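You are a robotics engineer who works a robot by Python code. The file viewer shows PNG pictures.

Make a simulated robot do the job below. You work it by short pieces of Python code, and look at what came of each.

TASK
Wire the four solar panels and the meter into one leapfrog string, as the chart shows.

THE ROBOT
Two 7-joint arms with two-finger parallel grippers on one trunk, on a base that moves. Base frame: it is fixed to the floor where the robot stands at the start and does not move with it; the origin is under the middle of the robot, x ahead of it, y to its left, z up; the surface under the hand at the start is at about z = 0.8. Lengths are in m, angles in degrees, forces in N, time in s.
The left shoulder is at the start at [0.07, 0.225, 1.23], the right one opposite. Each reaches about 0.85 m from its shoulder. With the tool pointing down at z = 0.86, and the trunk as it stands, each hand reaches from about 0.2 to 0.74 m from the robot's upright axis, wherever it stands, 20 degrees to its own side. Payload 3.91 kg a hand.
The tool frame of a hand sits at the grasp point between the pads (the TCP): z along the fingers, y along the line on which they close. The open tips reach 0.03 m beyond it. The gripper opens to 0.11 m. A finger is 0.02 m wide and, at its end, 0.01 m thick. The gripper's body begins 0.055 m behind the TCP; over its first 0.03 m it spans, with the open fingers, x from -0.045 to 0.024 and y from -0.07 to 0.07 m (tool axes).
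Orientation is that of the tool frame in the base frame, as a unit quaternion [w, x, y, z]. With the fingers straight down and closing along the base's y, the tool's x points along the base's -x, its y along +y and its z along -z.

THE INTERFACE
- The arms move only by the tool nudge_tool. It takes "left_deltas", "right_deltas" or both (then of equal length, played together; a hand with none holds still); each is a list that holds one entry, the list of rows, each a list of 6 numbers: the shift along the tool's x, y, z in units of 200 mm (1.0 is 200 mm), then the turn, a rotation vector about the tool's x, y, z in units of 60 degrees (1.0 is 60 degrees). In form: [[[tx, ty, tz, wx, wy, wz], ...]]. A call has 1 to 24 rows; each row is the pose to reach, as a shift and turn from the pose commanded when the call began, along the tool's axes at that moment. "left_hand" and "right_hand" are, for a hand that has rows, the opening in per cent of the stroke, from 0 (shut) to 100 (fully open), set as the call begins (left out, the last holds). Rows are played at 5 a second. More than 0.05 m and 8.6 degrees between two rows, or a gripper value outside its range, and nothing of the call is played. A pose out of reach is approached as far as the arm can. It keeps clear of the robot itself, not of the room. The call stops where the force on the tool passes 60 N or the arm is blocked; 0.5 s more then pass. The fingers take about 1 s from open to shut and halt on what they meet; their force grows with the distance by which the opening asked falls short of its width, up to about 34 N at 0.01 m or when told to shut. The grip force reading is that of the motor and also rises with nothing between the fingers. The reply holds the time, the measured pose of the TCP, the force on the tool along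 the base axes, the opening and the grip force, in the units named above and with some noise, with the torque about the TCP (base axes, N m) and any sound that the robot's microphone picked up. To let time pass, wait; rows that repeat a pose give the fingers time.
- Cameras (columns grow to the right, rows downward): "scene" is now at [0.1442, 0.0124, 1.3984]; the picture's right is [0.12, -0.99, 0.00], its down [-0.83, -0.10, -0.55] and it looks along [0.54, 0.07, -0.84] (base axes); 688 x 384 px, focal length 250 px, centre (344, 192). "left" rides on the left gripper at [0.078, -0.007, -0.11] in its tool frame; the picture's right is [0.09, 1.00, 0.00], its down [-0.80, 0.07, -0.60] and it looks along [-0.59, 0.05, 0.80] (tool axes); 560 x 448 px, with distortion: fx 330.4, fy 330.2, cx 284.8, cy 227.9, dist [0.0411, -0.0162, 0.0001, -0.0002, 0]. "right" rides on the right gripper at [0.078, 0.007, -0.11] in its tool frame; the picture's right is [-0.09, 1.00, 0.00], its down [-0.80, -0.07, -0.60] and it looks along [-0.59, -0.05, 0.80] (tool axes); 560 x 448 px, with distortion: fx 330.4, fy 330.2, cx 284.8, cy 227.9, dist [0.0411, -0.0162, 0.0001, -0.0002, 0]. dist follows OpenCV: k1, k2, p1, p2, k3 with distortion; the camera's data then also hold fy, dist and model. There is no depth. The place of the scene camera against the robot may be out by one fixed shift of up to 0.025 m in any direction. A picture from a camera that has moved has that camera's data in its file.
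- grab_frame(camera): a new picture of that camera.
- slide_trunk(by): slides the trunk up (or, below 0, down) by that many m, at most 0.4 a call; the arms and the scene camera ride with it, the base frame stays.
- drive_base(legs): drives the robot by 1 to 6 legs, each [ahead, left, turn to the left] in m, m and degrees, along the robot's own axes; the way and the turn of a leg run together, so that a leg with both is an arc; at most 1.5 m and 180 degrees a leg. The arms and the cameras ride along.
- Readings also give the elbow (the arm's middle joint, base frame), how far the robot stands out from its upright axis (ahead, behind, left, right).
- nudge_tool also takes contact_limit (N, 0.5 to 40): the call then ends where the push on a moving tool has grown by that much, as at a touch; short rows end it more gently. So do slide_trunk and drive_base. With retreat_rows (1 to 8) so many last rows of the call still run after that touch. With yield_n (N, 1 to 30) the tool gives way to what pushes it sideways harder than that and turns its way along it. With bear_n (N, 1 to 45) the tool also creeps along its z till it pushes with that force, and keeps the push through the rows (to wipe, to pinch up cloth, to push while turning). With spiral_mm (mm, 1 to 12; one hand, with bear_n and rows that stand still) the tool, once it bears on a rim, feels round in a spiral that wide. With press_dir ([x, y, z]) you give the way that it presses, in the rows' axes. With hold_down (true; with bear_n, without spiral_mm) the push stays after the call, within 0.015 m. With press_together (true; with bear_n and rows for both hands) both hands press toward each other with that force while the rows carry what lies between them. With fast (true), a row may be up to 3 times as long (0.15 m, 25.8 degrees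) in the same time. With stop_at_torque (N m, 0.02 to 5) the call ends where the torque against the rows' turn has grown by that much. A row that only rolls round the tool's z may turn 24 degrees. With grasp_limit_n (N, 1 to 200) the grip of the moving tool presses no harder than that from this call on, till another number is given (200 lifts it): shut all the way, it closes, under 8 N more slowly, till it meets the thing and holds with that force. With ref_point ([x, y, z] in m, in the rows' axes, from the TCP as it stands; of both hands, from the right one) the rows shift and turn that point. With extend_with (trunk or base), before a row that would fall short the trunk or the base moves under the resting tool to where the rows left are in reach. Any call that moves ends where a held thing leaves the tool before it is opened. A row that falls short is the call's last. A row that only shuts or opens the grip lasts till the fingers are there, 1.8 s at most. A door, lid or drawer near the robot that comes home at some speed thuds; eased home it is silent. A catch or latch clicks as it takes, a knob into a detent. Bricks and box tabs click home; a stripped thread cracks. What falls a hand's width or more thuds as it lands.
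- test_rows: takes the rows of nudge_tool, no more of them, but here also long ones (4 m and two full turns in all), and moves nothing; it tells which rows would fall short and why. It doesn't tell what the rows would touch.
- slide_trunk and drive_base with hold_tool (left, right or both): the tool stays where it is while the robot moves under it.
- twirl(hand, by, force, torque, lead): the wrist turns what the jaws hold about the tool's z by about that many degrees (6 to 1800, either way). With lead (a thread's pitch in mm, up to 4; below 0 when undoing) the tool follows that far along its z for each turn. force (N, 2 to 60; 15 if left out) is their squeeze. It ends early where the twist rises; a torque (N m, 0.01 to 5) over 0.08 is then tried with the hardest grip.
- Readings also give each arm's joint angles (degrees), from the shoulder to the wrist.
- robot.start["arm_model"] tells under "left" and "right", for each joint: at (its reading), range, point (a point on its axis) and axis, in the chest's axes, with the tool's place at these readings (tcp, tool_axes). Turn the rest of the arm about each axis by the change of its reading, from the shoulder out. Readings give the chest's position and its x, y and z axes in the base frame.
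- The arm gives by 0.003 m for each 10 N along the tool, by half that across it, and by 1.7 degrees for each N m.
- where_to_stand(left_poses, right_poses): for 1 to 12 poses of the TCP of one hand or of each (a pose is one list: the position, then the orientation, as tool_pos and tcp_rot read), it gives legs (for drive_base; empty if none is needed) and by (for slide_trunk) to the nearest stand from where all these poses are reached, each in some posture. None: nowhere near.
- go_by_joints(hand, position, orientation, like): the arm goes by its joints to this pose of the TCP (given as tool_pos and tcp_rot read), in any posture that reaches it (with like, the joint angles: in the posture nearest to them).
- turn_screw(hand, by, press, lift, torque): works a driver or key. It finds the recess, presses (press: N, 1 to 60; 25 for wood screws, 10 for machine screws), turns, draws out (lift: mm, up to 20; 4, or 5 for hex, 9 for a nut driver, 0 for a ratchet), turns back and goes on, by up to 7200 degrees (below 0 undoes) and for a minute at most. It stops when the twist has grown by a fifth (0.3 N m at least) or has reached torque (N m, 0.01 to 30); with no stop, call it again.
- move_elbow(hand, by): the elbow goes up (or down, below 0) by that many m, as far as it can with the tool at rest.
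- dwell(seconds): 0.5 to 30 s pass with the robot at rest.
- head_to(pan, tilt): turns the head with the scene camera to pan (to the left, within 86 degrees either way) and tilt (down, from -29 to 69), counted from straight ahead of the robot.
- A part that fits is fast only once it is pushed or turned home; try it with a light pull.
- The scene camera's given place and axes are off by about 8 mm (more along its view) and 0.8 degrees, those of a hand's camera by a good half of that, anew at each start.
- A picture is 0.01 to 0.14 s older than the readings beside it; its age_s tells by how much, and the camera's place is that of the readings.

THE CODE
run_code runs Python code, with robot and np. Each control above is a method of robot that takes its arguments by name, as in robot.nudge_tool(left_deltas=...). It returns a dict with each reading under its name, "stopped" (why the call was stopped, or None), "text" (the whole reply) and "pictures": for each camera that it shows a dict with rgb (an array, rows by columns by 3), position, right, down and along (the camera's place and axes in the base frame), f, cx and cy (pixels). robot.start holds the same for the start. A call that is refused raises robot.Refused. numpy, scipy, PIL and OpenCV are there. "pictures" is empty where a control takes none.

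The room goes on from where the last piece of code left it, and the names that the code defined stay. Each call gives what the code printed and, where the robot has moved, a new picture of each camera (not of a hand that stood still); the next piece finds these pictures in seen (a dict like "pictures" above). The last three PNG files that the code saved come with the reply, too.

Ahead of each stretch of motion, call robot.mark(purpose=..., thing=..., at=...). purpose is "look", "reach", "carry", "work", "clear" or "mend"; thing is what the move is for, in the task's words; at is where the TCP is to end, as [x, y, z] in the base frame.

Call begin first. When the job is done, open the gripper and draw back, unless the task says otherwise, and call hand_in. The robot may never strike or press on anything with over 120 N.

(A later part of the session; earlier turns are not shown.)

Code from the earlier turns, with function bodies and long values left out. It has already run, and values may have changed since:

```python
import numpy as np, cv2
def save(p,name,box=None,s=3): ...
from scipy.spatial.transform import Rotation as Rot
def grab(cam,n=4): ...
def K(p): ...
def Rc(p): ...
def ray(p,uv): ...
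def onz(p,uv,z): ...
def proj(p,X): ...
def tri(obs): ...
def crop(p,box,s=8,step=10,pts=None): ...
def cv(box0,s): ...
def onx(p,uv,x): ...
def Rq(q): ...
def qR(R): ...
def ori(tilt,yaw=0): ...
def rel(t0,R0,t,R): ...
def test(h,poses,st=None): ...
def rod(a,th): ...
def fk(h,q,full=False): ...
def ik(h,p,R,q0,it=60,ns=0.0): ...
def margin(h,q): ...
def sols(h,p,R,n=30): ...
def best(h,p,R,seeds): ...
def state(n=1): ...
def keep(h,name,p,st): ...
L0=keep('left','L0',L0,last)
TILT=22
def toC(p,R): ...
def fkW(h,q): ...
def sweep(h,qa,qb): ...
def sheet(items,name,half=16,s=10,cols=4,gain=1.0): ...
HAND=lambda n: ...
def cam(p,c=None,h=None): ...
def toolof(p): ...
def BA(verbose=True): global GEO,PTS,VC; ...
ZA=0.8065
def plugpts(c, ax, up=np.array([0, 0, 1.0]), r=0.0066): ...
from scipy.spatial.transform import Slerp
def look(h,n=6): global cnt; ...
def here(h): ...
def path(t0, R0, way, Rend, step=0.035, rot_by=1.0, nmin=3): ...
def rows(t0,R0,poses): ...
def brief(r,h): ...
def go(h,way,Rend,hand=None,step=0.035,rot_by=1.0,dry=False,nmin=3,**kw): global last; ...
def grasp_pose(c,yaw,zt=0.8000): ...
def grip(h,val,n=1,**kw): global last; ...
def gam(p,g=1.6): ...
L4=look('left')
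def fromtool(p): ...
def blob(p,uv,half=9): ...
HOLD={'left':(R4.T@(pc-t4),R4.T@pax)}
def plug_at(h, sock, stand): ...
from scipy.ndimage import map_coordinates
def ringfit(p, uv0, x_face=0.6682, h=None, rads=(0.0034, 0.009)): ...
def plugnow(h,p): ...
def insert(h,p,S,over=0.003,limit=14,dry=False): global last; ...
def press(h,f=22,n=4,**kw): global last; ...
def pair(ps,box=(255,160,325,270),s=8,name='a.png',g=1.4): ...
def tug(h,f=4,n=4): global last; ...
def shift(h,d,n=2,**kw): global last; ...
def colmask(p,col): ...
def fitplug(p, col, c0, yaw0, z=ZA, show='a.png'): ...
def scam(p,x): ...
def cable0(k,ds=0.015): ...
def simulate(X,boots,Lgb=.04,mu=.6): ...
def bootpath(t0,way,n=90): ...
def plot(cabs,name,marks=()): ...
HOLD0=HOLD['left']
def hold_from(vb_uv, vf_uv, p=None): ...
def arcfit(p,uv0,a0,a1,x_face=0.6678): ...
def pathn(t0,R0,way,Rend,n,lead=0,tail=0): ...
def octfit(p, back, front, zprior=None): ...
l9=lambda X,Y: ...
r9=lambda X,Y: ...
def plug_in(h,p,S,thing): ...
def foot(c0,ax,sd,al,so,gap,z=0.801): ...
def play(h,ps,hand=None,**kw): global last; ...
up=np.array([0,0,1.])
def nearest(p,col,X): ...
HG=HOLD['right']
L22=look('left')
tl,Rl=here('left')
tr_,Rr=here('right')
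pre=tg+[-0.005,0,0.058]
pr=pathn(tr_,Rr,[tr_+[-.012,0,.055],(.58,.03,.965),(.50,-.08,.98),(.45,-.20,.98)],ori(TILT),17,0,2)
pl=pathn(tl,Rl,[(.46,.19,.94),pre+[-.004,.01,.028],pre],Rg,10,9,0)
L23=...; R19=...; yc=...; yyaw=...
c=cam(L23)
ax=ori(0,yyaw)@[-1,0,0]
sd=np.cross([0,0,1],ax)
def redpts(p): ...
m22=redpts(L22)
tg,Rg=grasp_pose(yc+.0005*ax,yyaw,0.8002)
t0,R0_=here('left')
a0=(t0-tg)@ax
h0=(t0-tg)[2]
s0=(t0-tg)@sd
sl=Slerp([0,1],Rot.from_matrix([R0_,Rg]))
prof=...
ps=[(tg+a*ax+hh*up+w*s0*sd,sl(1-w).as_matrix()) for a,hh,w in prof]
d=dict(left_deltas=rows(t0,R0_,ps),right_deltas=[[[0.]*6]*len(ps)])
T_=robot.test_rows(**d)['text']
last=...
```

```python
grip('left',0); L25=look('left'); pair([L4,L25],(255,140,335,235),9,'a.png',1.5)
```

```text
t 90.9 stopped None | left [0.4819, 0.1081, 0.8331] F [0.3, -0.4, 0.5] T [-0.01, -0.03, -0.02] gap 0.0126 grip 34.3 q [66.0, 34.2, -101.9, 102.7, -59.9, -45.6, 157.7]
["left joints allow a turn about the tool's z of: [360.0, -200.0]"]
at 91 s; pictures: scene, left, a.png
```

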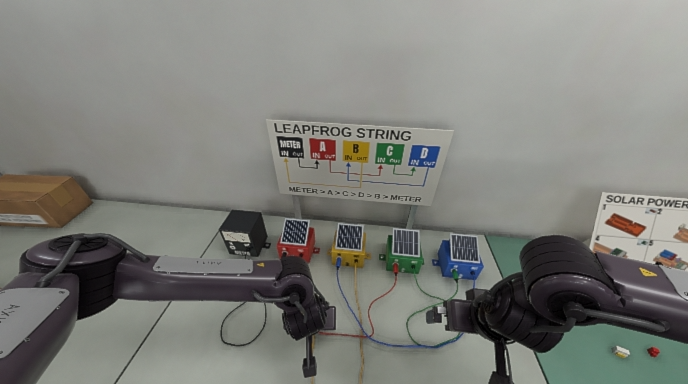

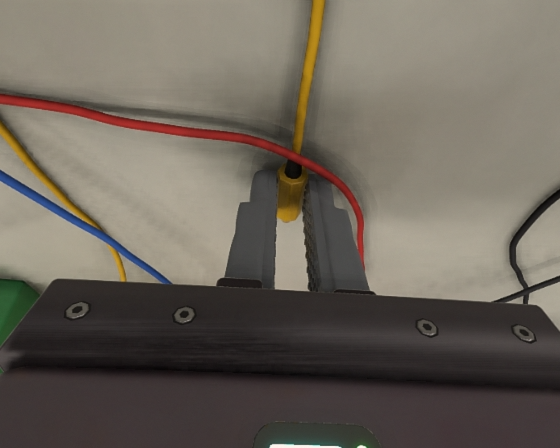

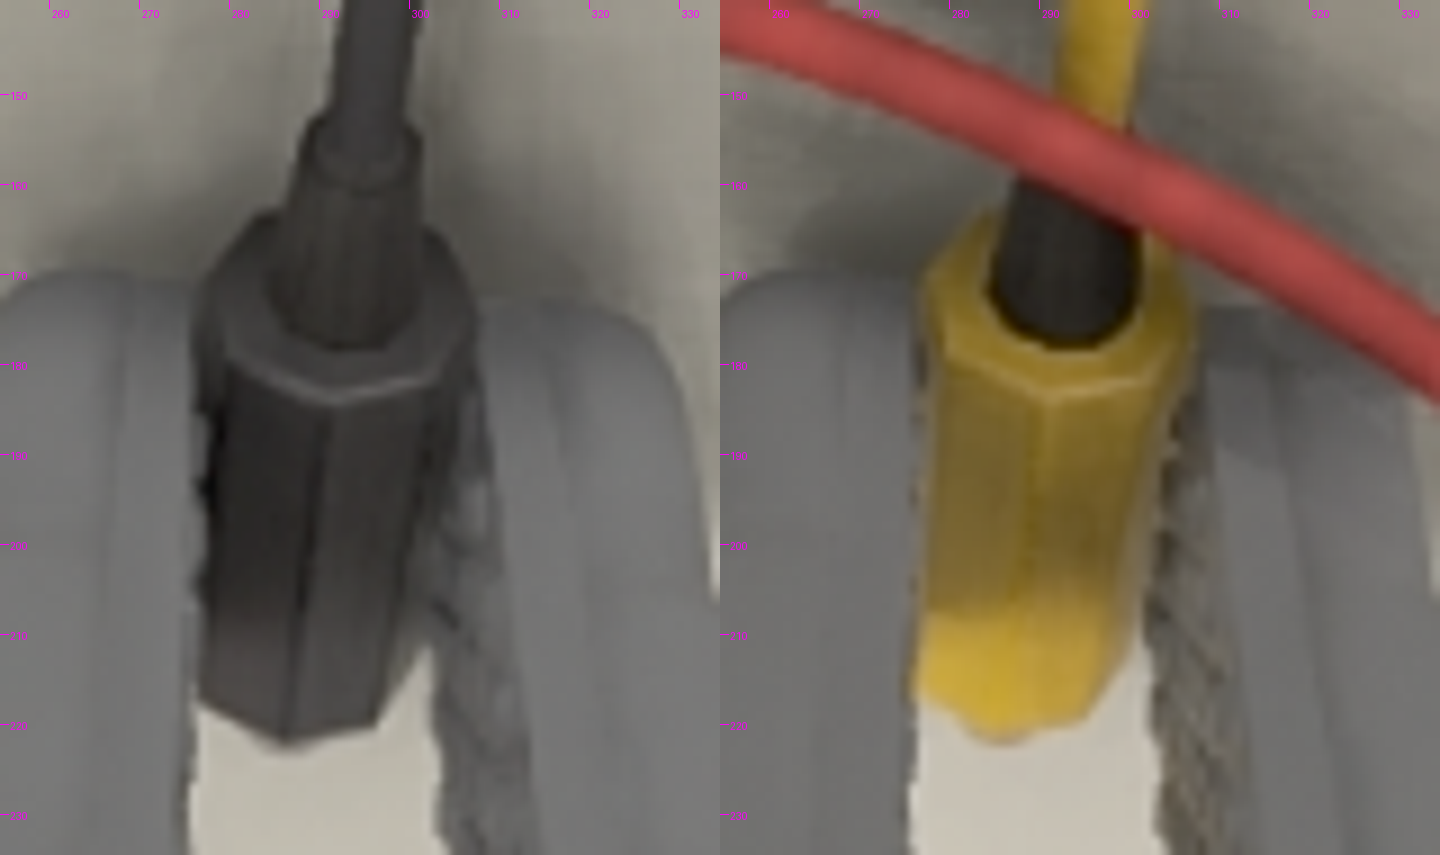

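```python
c_,a_=hold_from((290.9,183.8),(286.0,221.0)); HOLD['left']=(c_+0.0013*np.array([-.48,0,.87]),HOLD0[1]*.5+a_*.5); print(HOLD['left'])
SM=np.array([0.6675,0.4108,0.8395])
te,Re=plug_at('left',SM,0.015); print(te)
t0,_=here('left')
robot.mark(purpose="carry", thing="panel B's yellow plug to IN of the meter", at=te.tolist())
r=go('left',[t0+[.04,.004,.012],(.55,.125,.93),(.55,.27,.975),(.56,.405,.93),te-[.035,0,-.003],te],Re,step=0.032)
if r:
    L26=look('left'); crop(gam(L26,1.3),(235,140,345,295),7,10,proj(cam(L26),SM)).save('a.png')
    S8=grab('scene',4); crop(S8,(190,230,490,384),4).save('b.png')
```

```text
(array([-0.00250661, -0.00037511,  0.03087676]), array([-0.92557906,  0.01377118,  0.37825158]))
[0.61500564 0.41136713 0.86713393]
t 96.3 stopped None | left [0.617, 0.4109, 0.8654] F [-0.7, -0.1, 0.6] T [0.02, 0.03, 0.04] gap 0.0126 grip 34.2 q [72.2, 61.2, -98.6, 76.6, -42.5, -7.7, 102.7]
["left joints allow a turn about the tool's z of: [290.0, -80.0]"]
  err mm [ 0.5 -1.3 -2.5] deg [-0.48 -0.   -0.01]
at 96 s; pictures: scene, left, a.png, b.png
```

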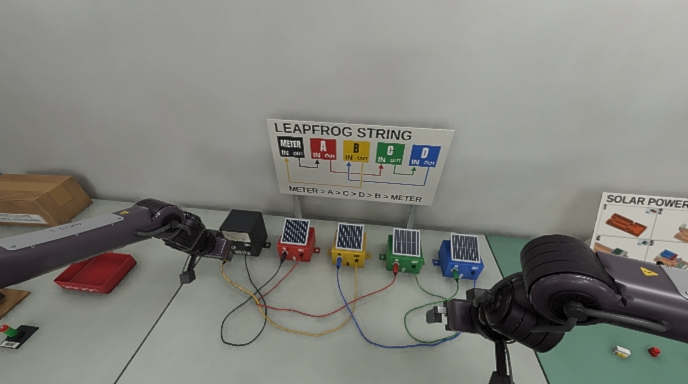

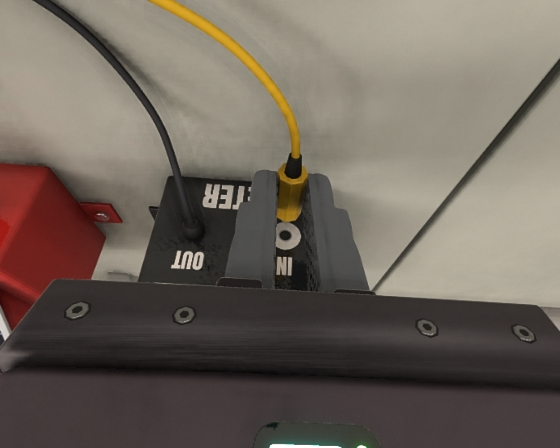

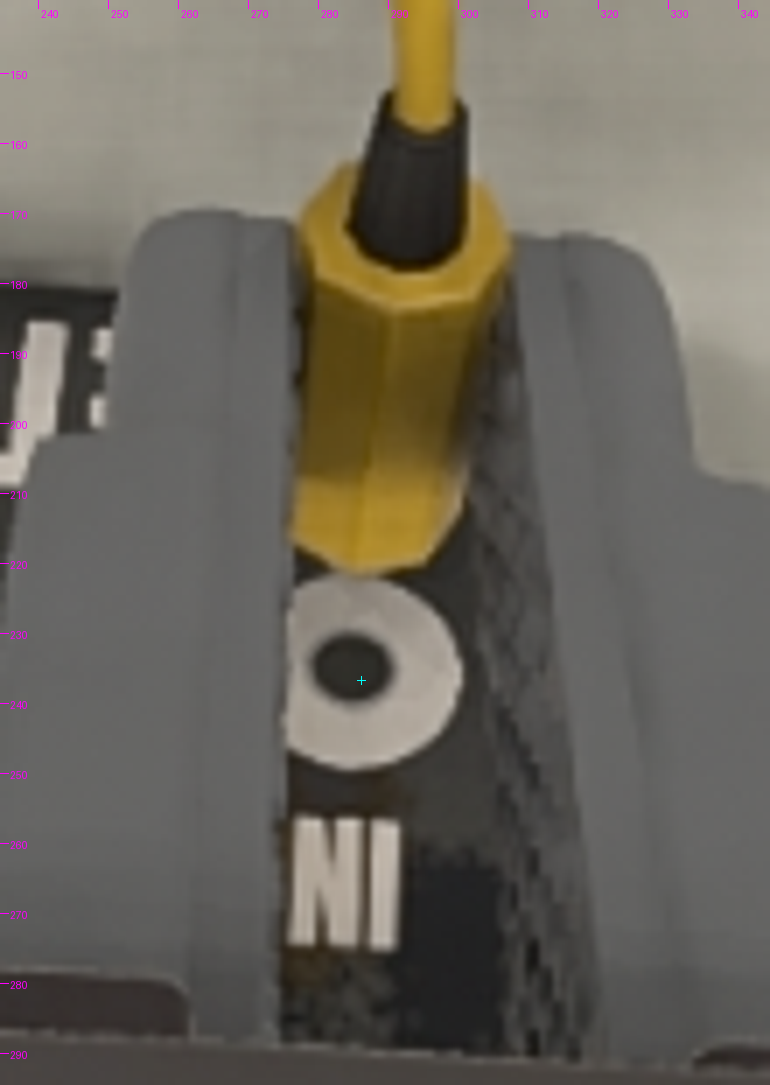

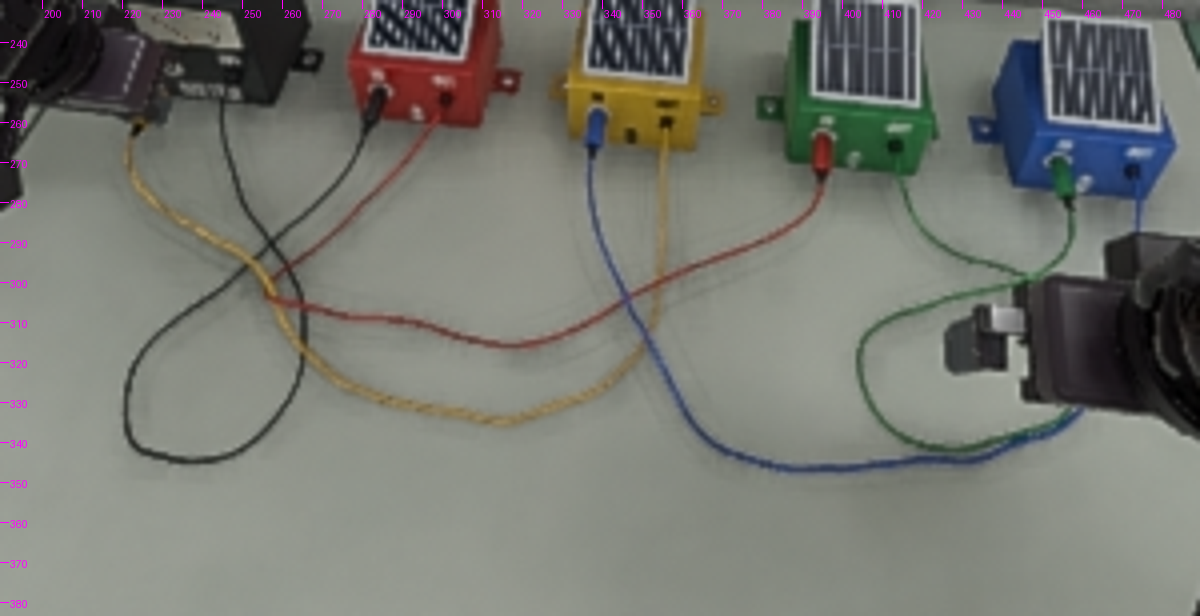

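```python
f=ringfit(L26,(284.9,234.7),0.6675); print(f)
o=cam(L26)['position']; SM=o+(f[1]-o)*(0.5+0.5*0.00902/f[2][1]); print(SM)
L27,L28=plug_in('left',L26,SM,"panel B's yellow plug into IN of the meter")
```

```text
(array([284.91388579, 235.01112957]), array([0.6675    , 0.41005138, 0.83841051]), array([0.00342406, 0.009061  ]), [71, 52])
[0.66712489 0.41003479 0.83862822]
tip to socket mm [14.1  0.8  1.7] axis [ 1. -0.  0.]
t 98.6 stopped None | left [0.6358, 0.4112, 0.8664] F [-9.7, -1.3, 1.4] T [-0.04, 0.21, -0.05] gap 0.0126 grip 34.2 q [72.7, 56.8, -97.9, 69.9, -44.5, -5.4, 101.4]
["left joints allow a turn about the tool's z of: [290.0, -80.0]"]
from seated pose mm [-2.3  0.1  2. ]
pin depth mm 4.7
t 99.5 stopped None | left [0.6409, 0.4116, 0.8676] F [-14.1, -1.3, 4.9] T [-0.02, 0.24, -0.01] gap 0.0126 grip 34.6 q [72.8, 55.5, -97.8, 67.8, -45.0, -4.6, 101.0]
["left joints allow a turn about the tool's z of: [290.0, -80.0]", 'heard: snap']
moved mm cam [ 4.9  0.2 -1. ] tool [5.1 0.4 1.2]
at 99 s; pictures: scene, left, a.png
```

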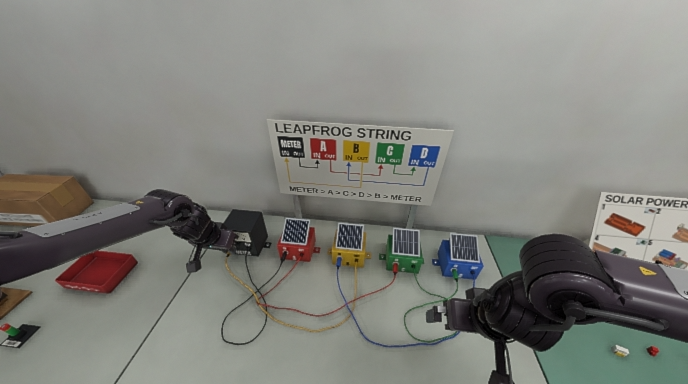

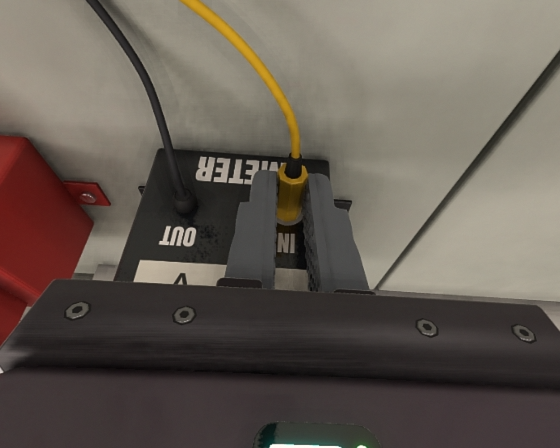

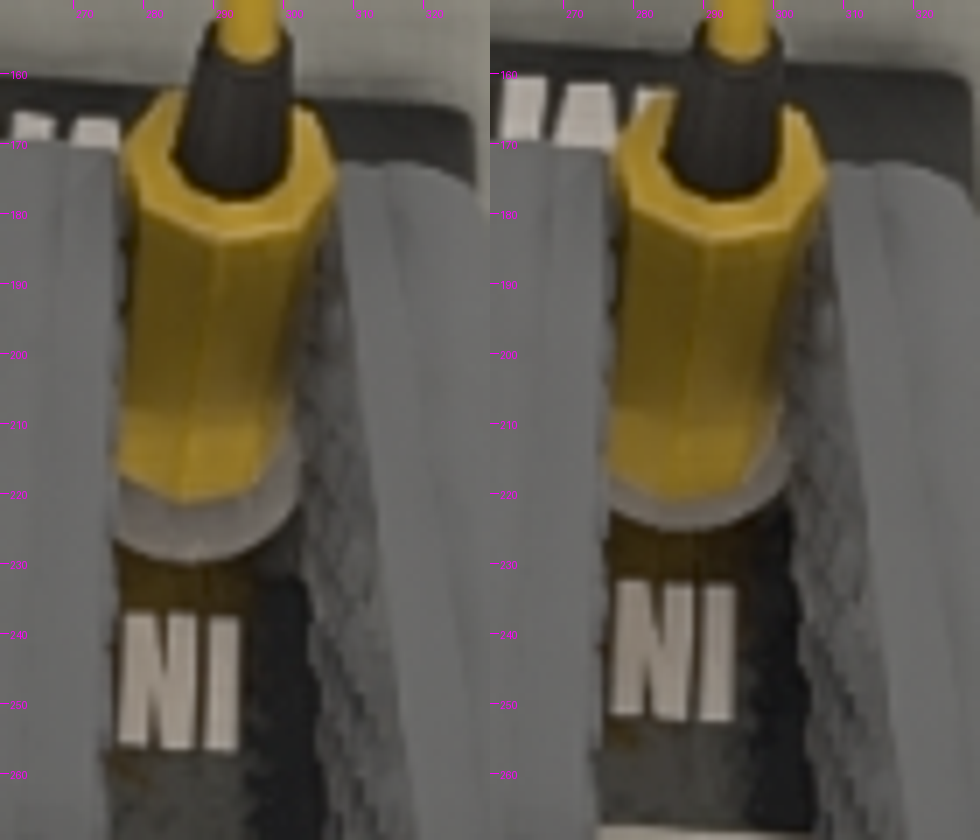

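```python
shift('left',[-0.0085,0,0.0008],3)
L29=look('left')
if abs(last['left_contact_force'][0])<6:
    robot.mark(purpose="clear", thing="panel B's yellow plug", at=[0.46,0.325,0.97])
    grip('left',28); L30=look('left'); pair([L28,L29,L30],(255,150,325,270),6,'b.png')
    t0,R0_=here('left')
    go('left',[t0+[-.012,0,.04],t0+[-.04,-.004,.065]],R0_,step=0.03)
    go('left',[(.54,.385,.96),(.46,.325,.97)],ori(TILT),hand=100,step=0.036)
    L31=look('left'); R20=look('right'); S9=grab('scene',5)
    save(gam(L31,1.2),'a.png',(0,0,560,310),2.6); save(R20,'c.png',(100,0,560,310),3)
```

```text
t 100.2 stopped None | left [0.6406, 0.4115, 0.8673] F [-1.7, 0.8, -1.6] T [0.01, 0.12, 0.09] gap 0.0126 grip 33.8 q [72.5, 56.9, -97.5, 70.0, -44.3, -5.8, 101.4]
["left joints allow a turn about the tool's z of: [290.0, -80.0]"]
t 101.0 stopped None | left [0.6393, 0.412, 0.8684] F [0.1, 0.2, 0.4] T [0.02, -0.02, -0.01] gap 0.0306 grip 0.1 q [72.4, 57.3, -97.4, 70.6, -43.8, -6.2, 101.5]
["left joints allow a turn about the tool's z of: [290.0, -80.0]"]
t 102.3 stopped None | left [0.5995, 0.4075, 0.933] F [-0.2, -0.6, -0.4] T [-0.03, 0.03, 0.02] gap 0.0306 grip 0.0 q [77.1, 68.7, -93.4, 87.9, -52.5, -10.3, 105.4]
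["left joints allow a turn about the tool's z of: [290.0, -70.0]"]
  err mm [ 0.2 -0.1  0.2] deg [ 0.07  0.03 -0.07]
t 104.2 stopped None | left [0.4593, 0.3252, 0.9689] F [-0.2, 0.2, 0.5] T [-0.03, 0.01, -0.02] gap 0.1097 grip 0.0 q [75.0, 84.7, -90.0, 126.0, -60.5, -23.3, 125.0]
["left joints allow a turn about the tool's z of: [290.0, -40.0]"]
  err mm [ 0.1  0.6 -0.4] deg [ 0.1   0.15 -0.04]
at 104 s; pictures: scene, left, b.png, a.png, c.png
```

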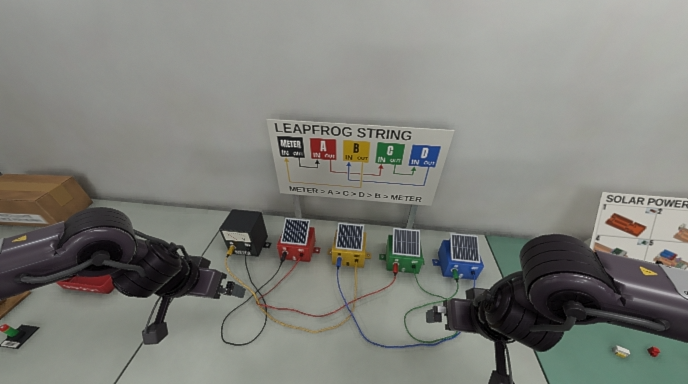

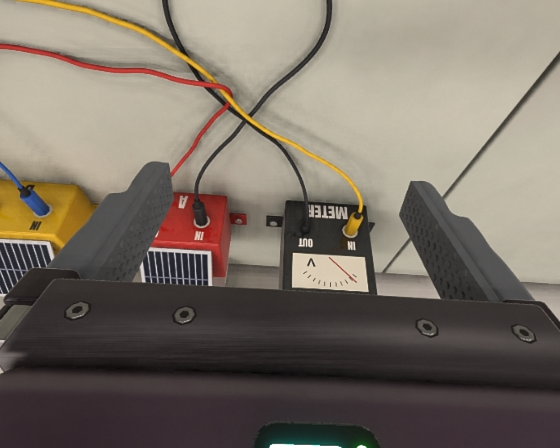

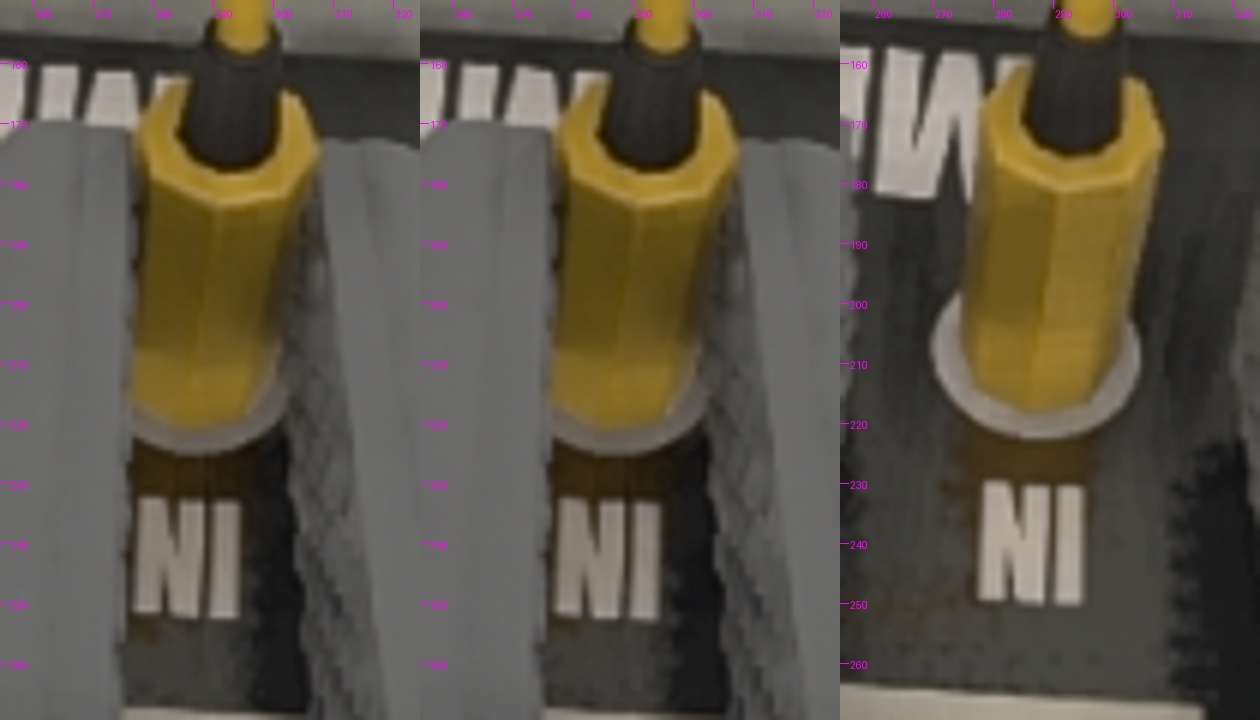

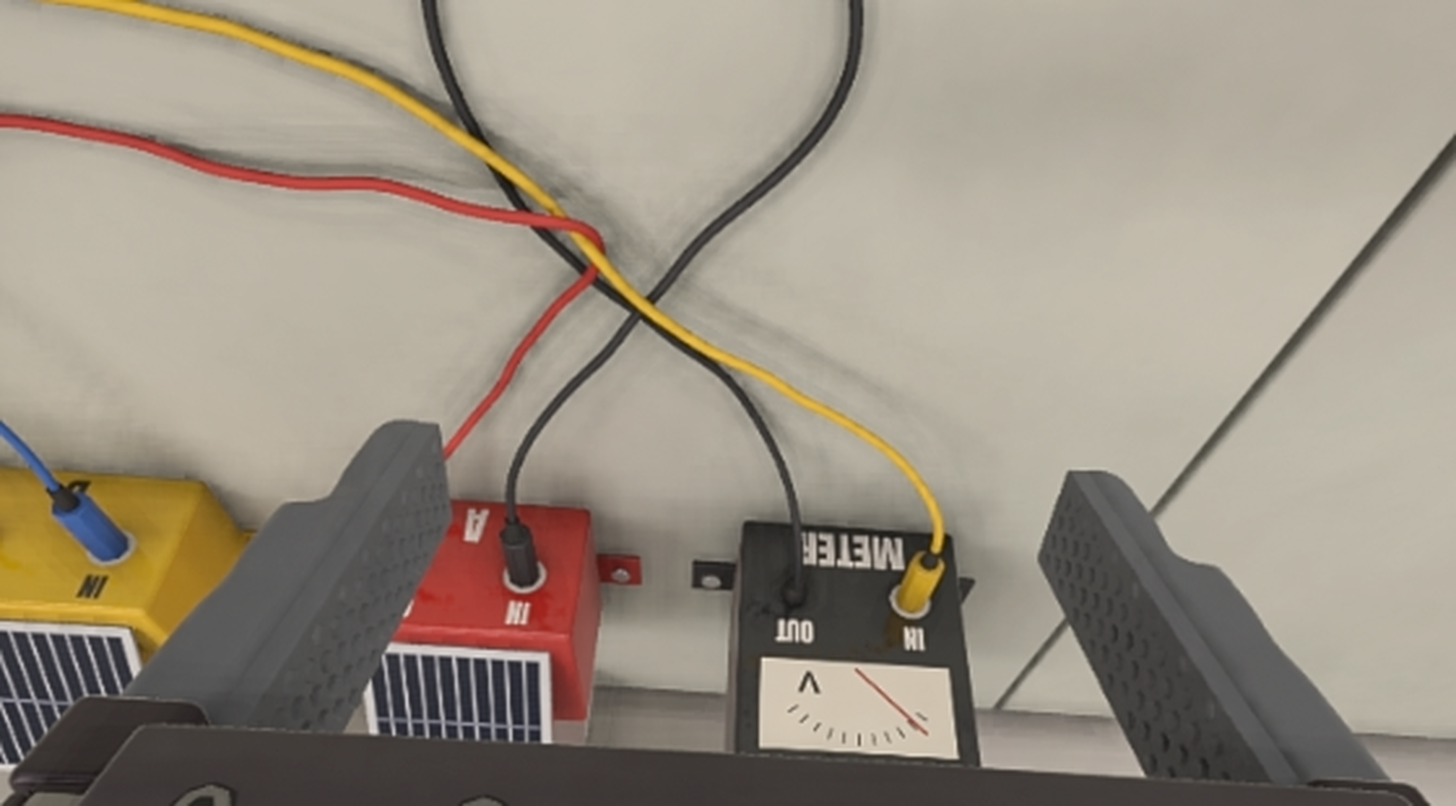

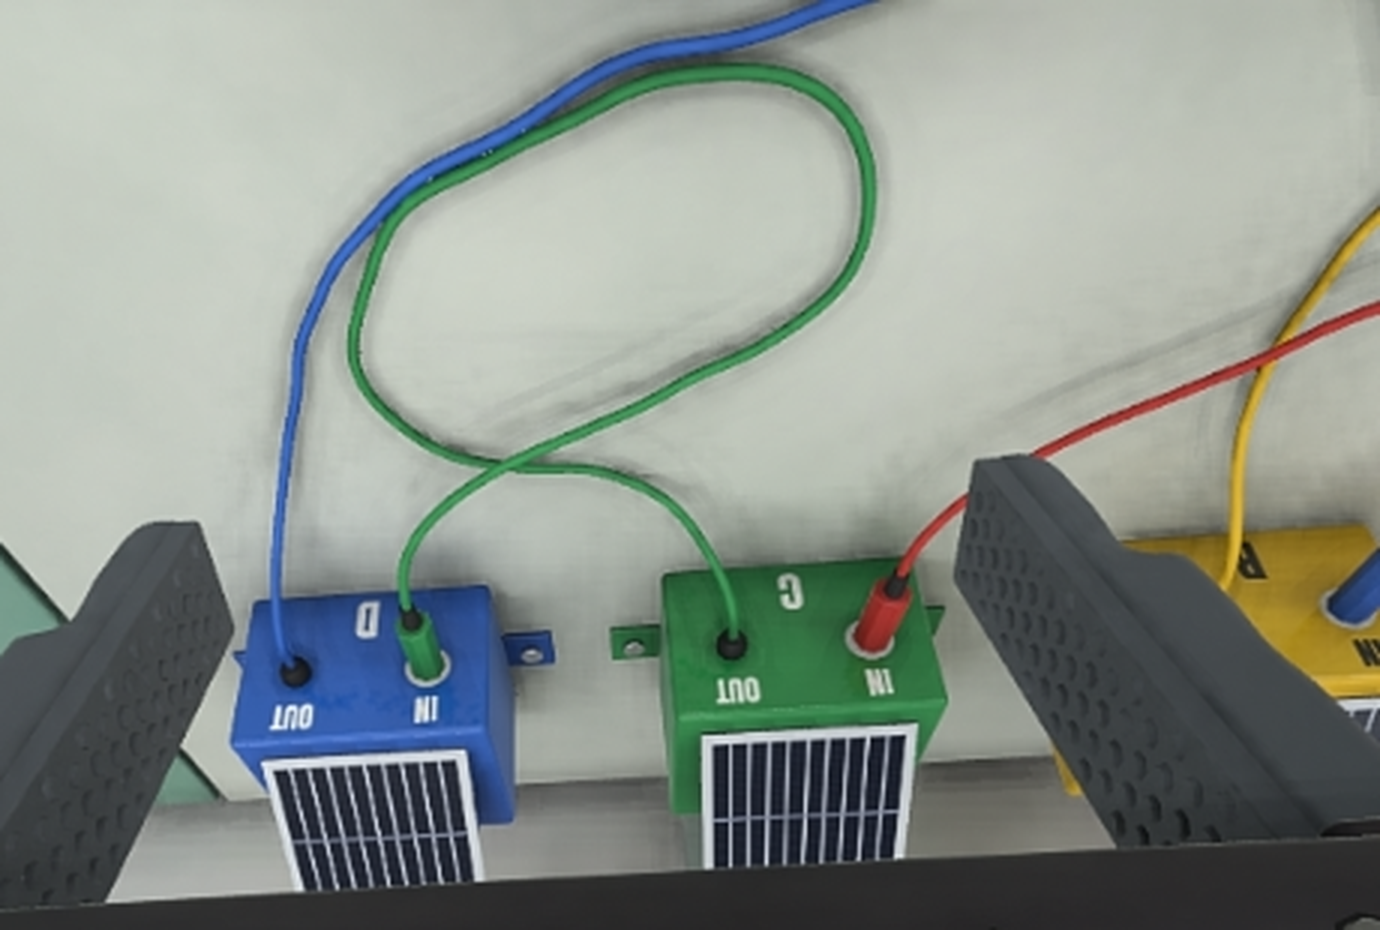

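```python
last=robot.dwell(seconds=2); brief(last,'left')
L32=look('left'); R21=look('right')
items=[]
for p,nm in ((L32,'Ms'),(L32,'As'),(L32,'Bs'),(R21,'Cs'),(R21,'Ds')):
    c=cam(p); uv=proj(c,PTS[nm]); a=arcfit(p,uv,10,170); S=a[1]; print(nm,a)
    pts=plugpts(S-[.015,0,0],[1,0,0])[:36]
    items.append((p,proj(c,S-[.017,0,0]),nm,proj(c,pts)))
items.append((L32,(325,272),'dial',np.array([[0,0]])))
sheet(items,'a.png',26,9,3,1.3)
```

```text
t 106.2 stopped None | left [0.4594, 0.3251, 0.9689] F [-0.3, 0.9, 0.0] T [-0.02, 0.02, 0.03] gap 0.1097 grip 0.1 q [75.1, 84.7, -90.0, 125.9, -60.5, -23.2, 124.9]
Ms (array([350.13744118, 230.9410938 ]), array([0.6678    , 0.41145454, 0.84012478]), 40)
As (array([201.80892134, 221.05794829]), array([0.6678    , 0.24160814, 0.83968247]), 40)
Bs (array([ 42.91645612, 210.57636211]), array([0.6678    , 0.07178175, 0.83937709]), 40)
Cs (array([389.14990455, 212.88728149]), array([ 0.6678    , -0.09787   ,  0.83904812]), 23)
Ds (array([241.94245674, 222.05553436]), array([ 0.6678    , -0.26784736,  0.83842395]), 31)
at 106 s; pictures: scene, a.png
```

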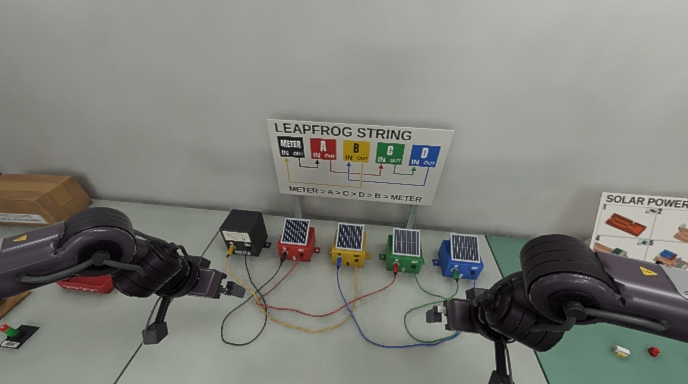

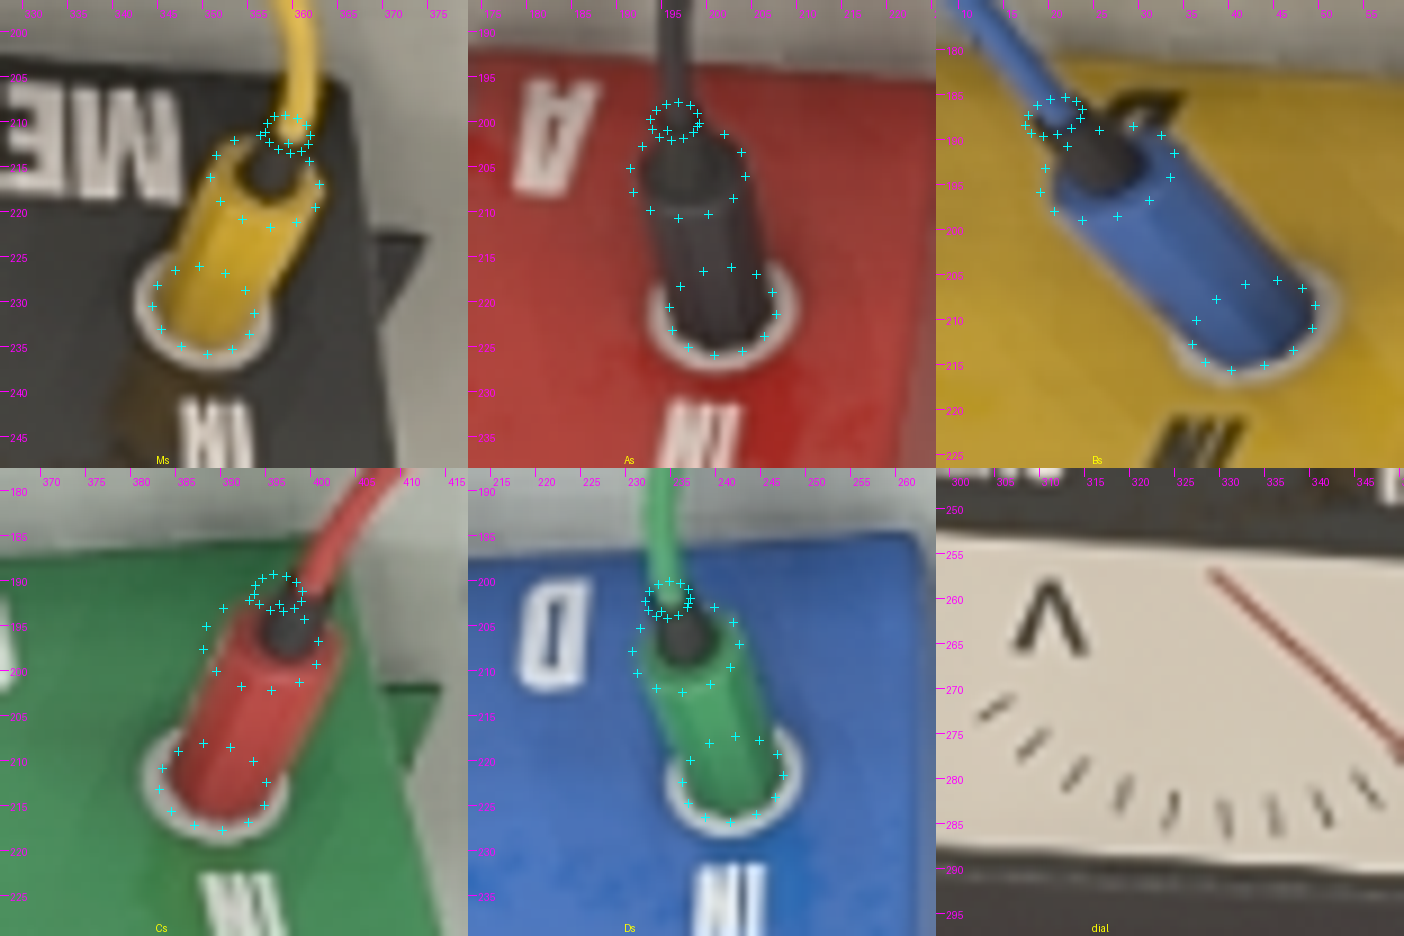

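```python
pair([R19,R21],(370,182,415,228),15,'a.png',1.3)
def ecc(a,b,box):
    A=a['rgb'][box[1]:box[3],box[0]:box[2]].astype(np.float32)[...,0]; B=b['rgb'][box[1]:box[3],box[0]:box[2]].astype(np.float32)[...,0]
    return cv2.findTransformECC(A,B,np.eye(2,3,dtype=np.float32),cv2.MOTION_TRANSLATION,(3,100,1e-6),None,1)[1][:,2]
print('plug',ecc(R19,R21,(387,194,402,209)),'ring',ecc(R19,R21,(379,210,400,221)),'IN',ecc(R19,R21,(384,220,402,235)))
```

```text
plug [1.2463695  0.11653683] ring [-0.78599644  0.8474516 ] IN [-0.81920004  0.8906436 ]
at 106 s; pictures: a.png
```

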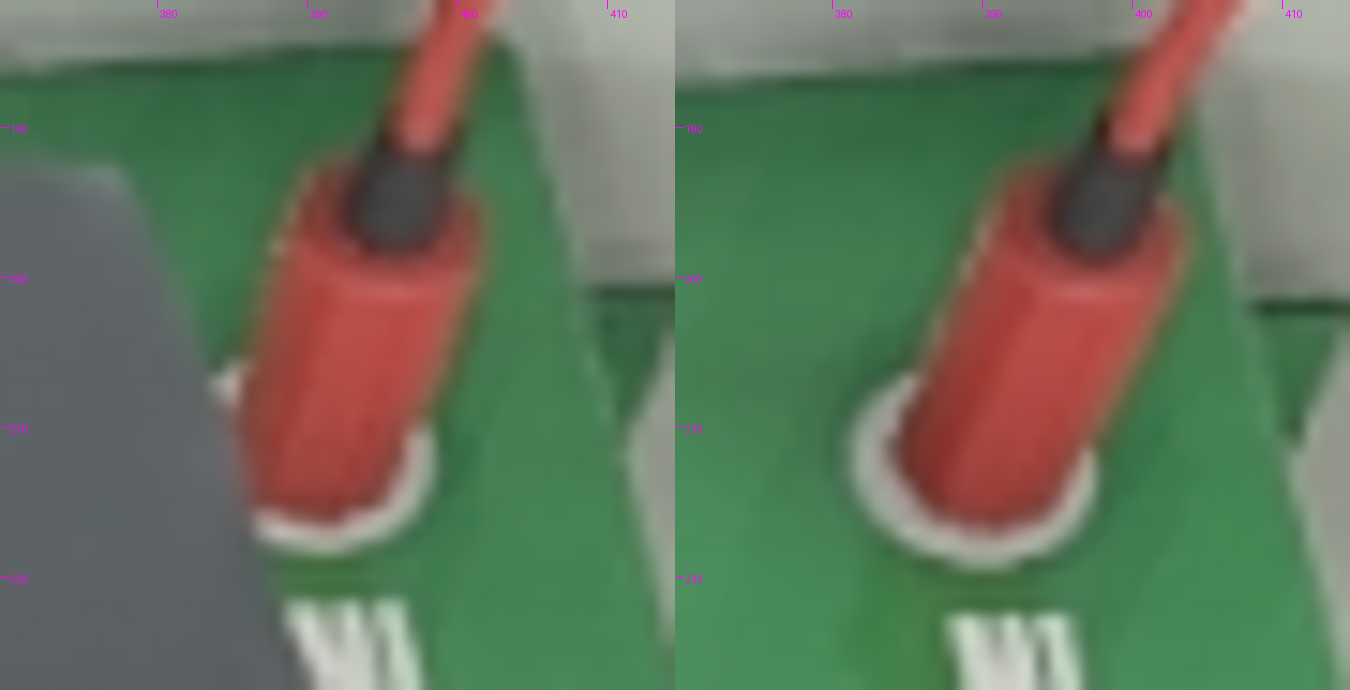

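```python
last=robot.dwell(seconds=5)
R22=look('right',8)
for a,b in ((R20,R21),(R21,R22),(R19,R22)):
    ref=ecc(a,b,(384,220,402,235)); print(a['name'],b['name'],'back',(ecc(a,b,(389,191,405,203))-ref).round(2))
def cplug(p):
    c=cam(p); ring=arcfit(p,proj(c,PTS['Cs']),20,150); print(ring)
cplug(R22)
crop(gam(R22,1.2),(370,182,415,228),20,5).save('a.png')
```

```text
R20 R21 back [-0.02 -0.04]
R21 R22 back [0.02 0.01]
R19 R22 back [ 2.84 -0.75]
(array([388.95589405, 212.9190047 ]), array([ 0.6678    , -0.09807057,  0.83907376]), 21)
at 111 s; pictures: scene, a.png
```

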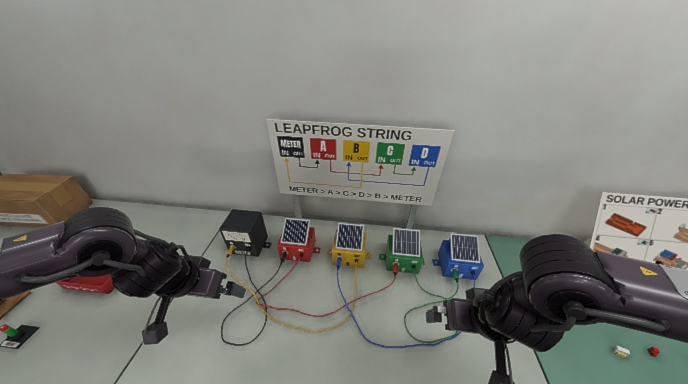

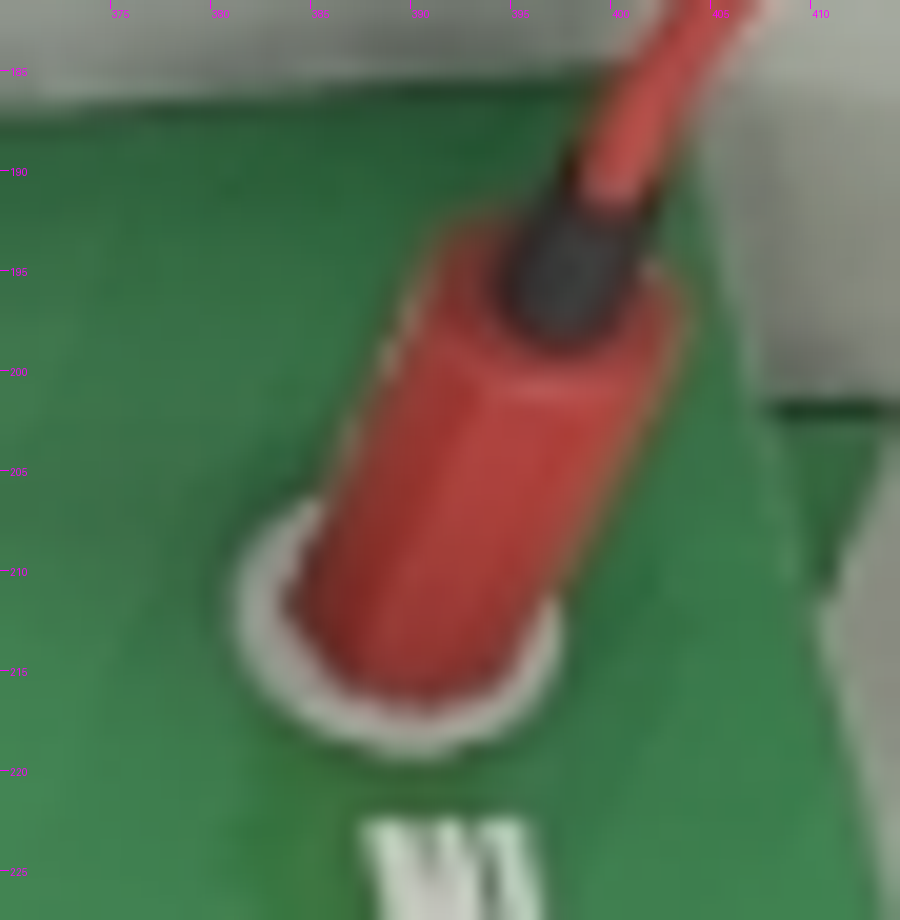

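```python
HOLD['right']=HG
SCr=np.array([0.6678,-0.0990,0.8395])
tg,Rg=plug_at('right',SCr,-0.0085+0.001); print(tg)
robot.mark(purpose="mend", thing="panel A's red plug in IN of panel C", at=tg.tolist())
r=go('right',[(.53,-.14,.975),tg+[-.025,0,.07],tg+[-.004,0,.03],tg],Rg,hand=28,step=0.03)
if r:
    R23=look('right'); crop(gam(R23,1.2),(240,125,350,270),7,10,proj(cam(R23),SCr)).save('a.png')
    f=arcfit(R23,proj(cam(R23),SCr),-10,190); print(f); c,a=plugnow('right',R23); print('ring minus held-front mm',((f[1]-(c+.0148*a))*1000).round(1))
```

```text
[ 0.64013463 -0.09898634  0.86492552]
t 115.2 stopped None | right [0.6391, -0.1004, 0.8675] F [0.2, -0.3, 0.3] T [-0.03, -0.01, -0.01] gap 0.0313 grip 0.1 q [78.7, 22.5, -106.7, 74.4, -52.5, -22.1, 139.2]
["right joints allow a turn about the tool's z of: [180.0, -340.0]"]
  err mm [-0.5 -2.3  0.9] deg [ 0.03 -0.09 -0.04]
(array([300.3762173 , 206.12367694]), array([ 0.6678    , -0.09893165,  0.83953379]), 49)
ring minus held-front mm [ 1.6  2.3 -0.9]
at 115 s; pictures: scene, right, a.png
```

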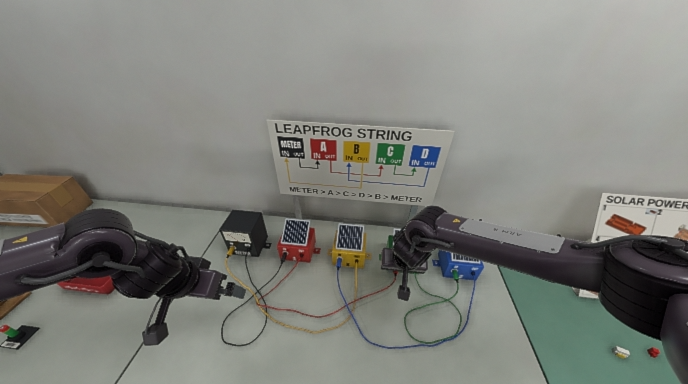

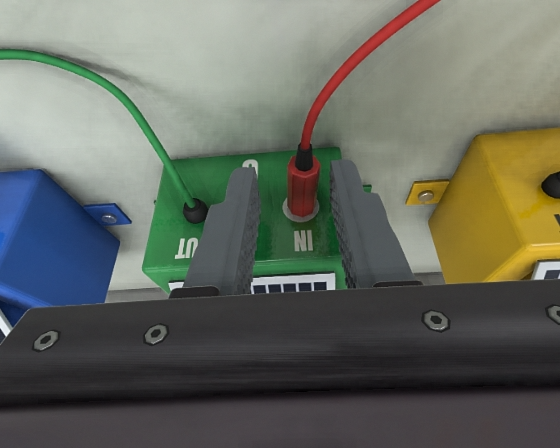

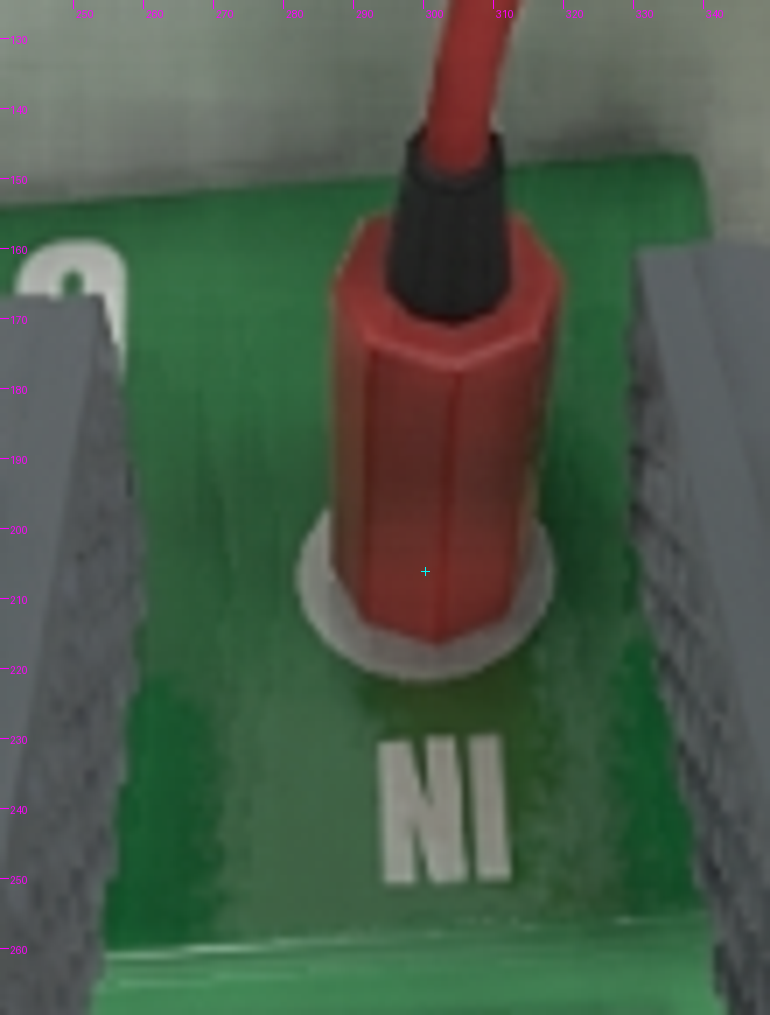

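```python
shift('right',[0.001,0.0023,-0.0009],2,right_hand=0)
if last['right_finger_gap']>0.0135 or last['right_gripper_force']<25: grip('right',0)
R24=look('right')
press('right',18,3)
R25=look('right'); pair([R23,R24,R25],(265,140,335,260),7,'a.png',1.3)
```

```text
t 116.2 stopped None | right [0.6412, -0.0983, 0.8649] F [0.3, -1.9, -0.3] T [0.0, 0.0, -0.04] gap 0.0122 grip 33.9 q [78.5, 21.9, -106.6, 73.6, -52.7, -22.0, 139.2]
["right joints allow a turn about the tool's z of: [180.0, -340.0]"]
t 117.0 stopped None | right [0.6422, -0.0991, 0.8664] F [-15.7, -2.3, 2.8] T [-0.09, 0.28, -0.05] gap 0.0122 grip 33.7 q [78.4, 20.6, -106.3, 71.1, -53.5, -20.4, 138.1]
["right joints allow a turn about the tool's z of: [180.0, -340.0]"]
moved mm cam [ 1.2 -0.   0.8] tool [ 1.  -0.8  1.5]
at 117 s; pictures: scene, right, a.png
```

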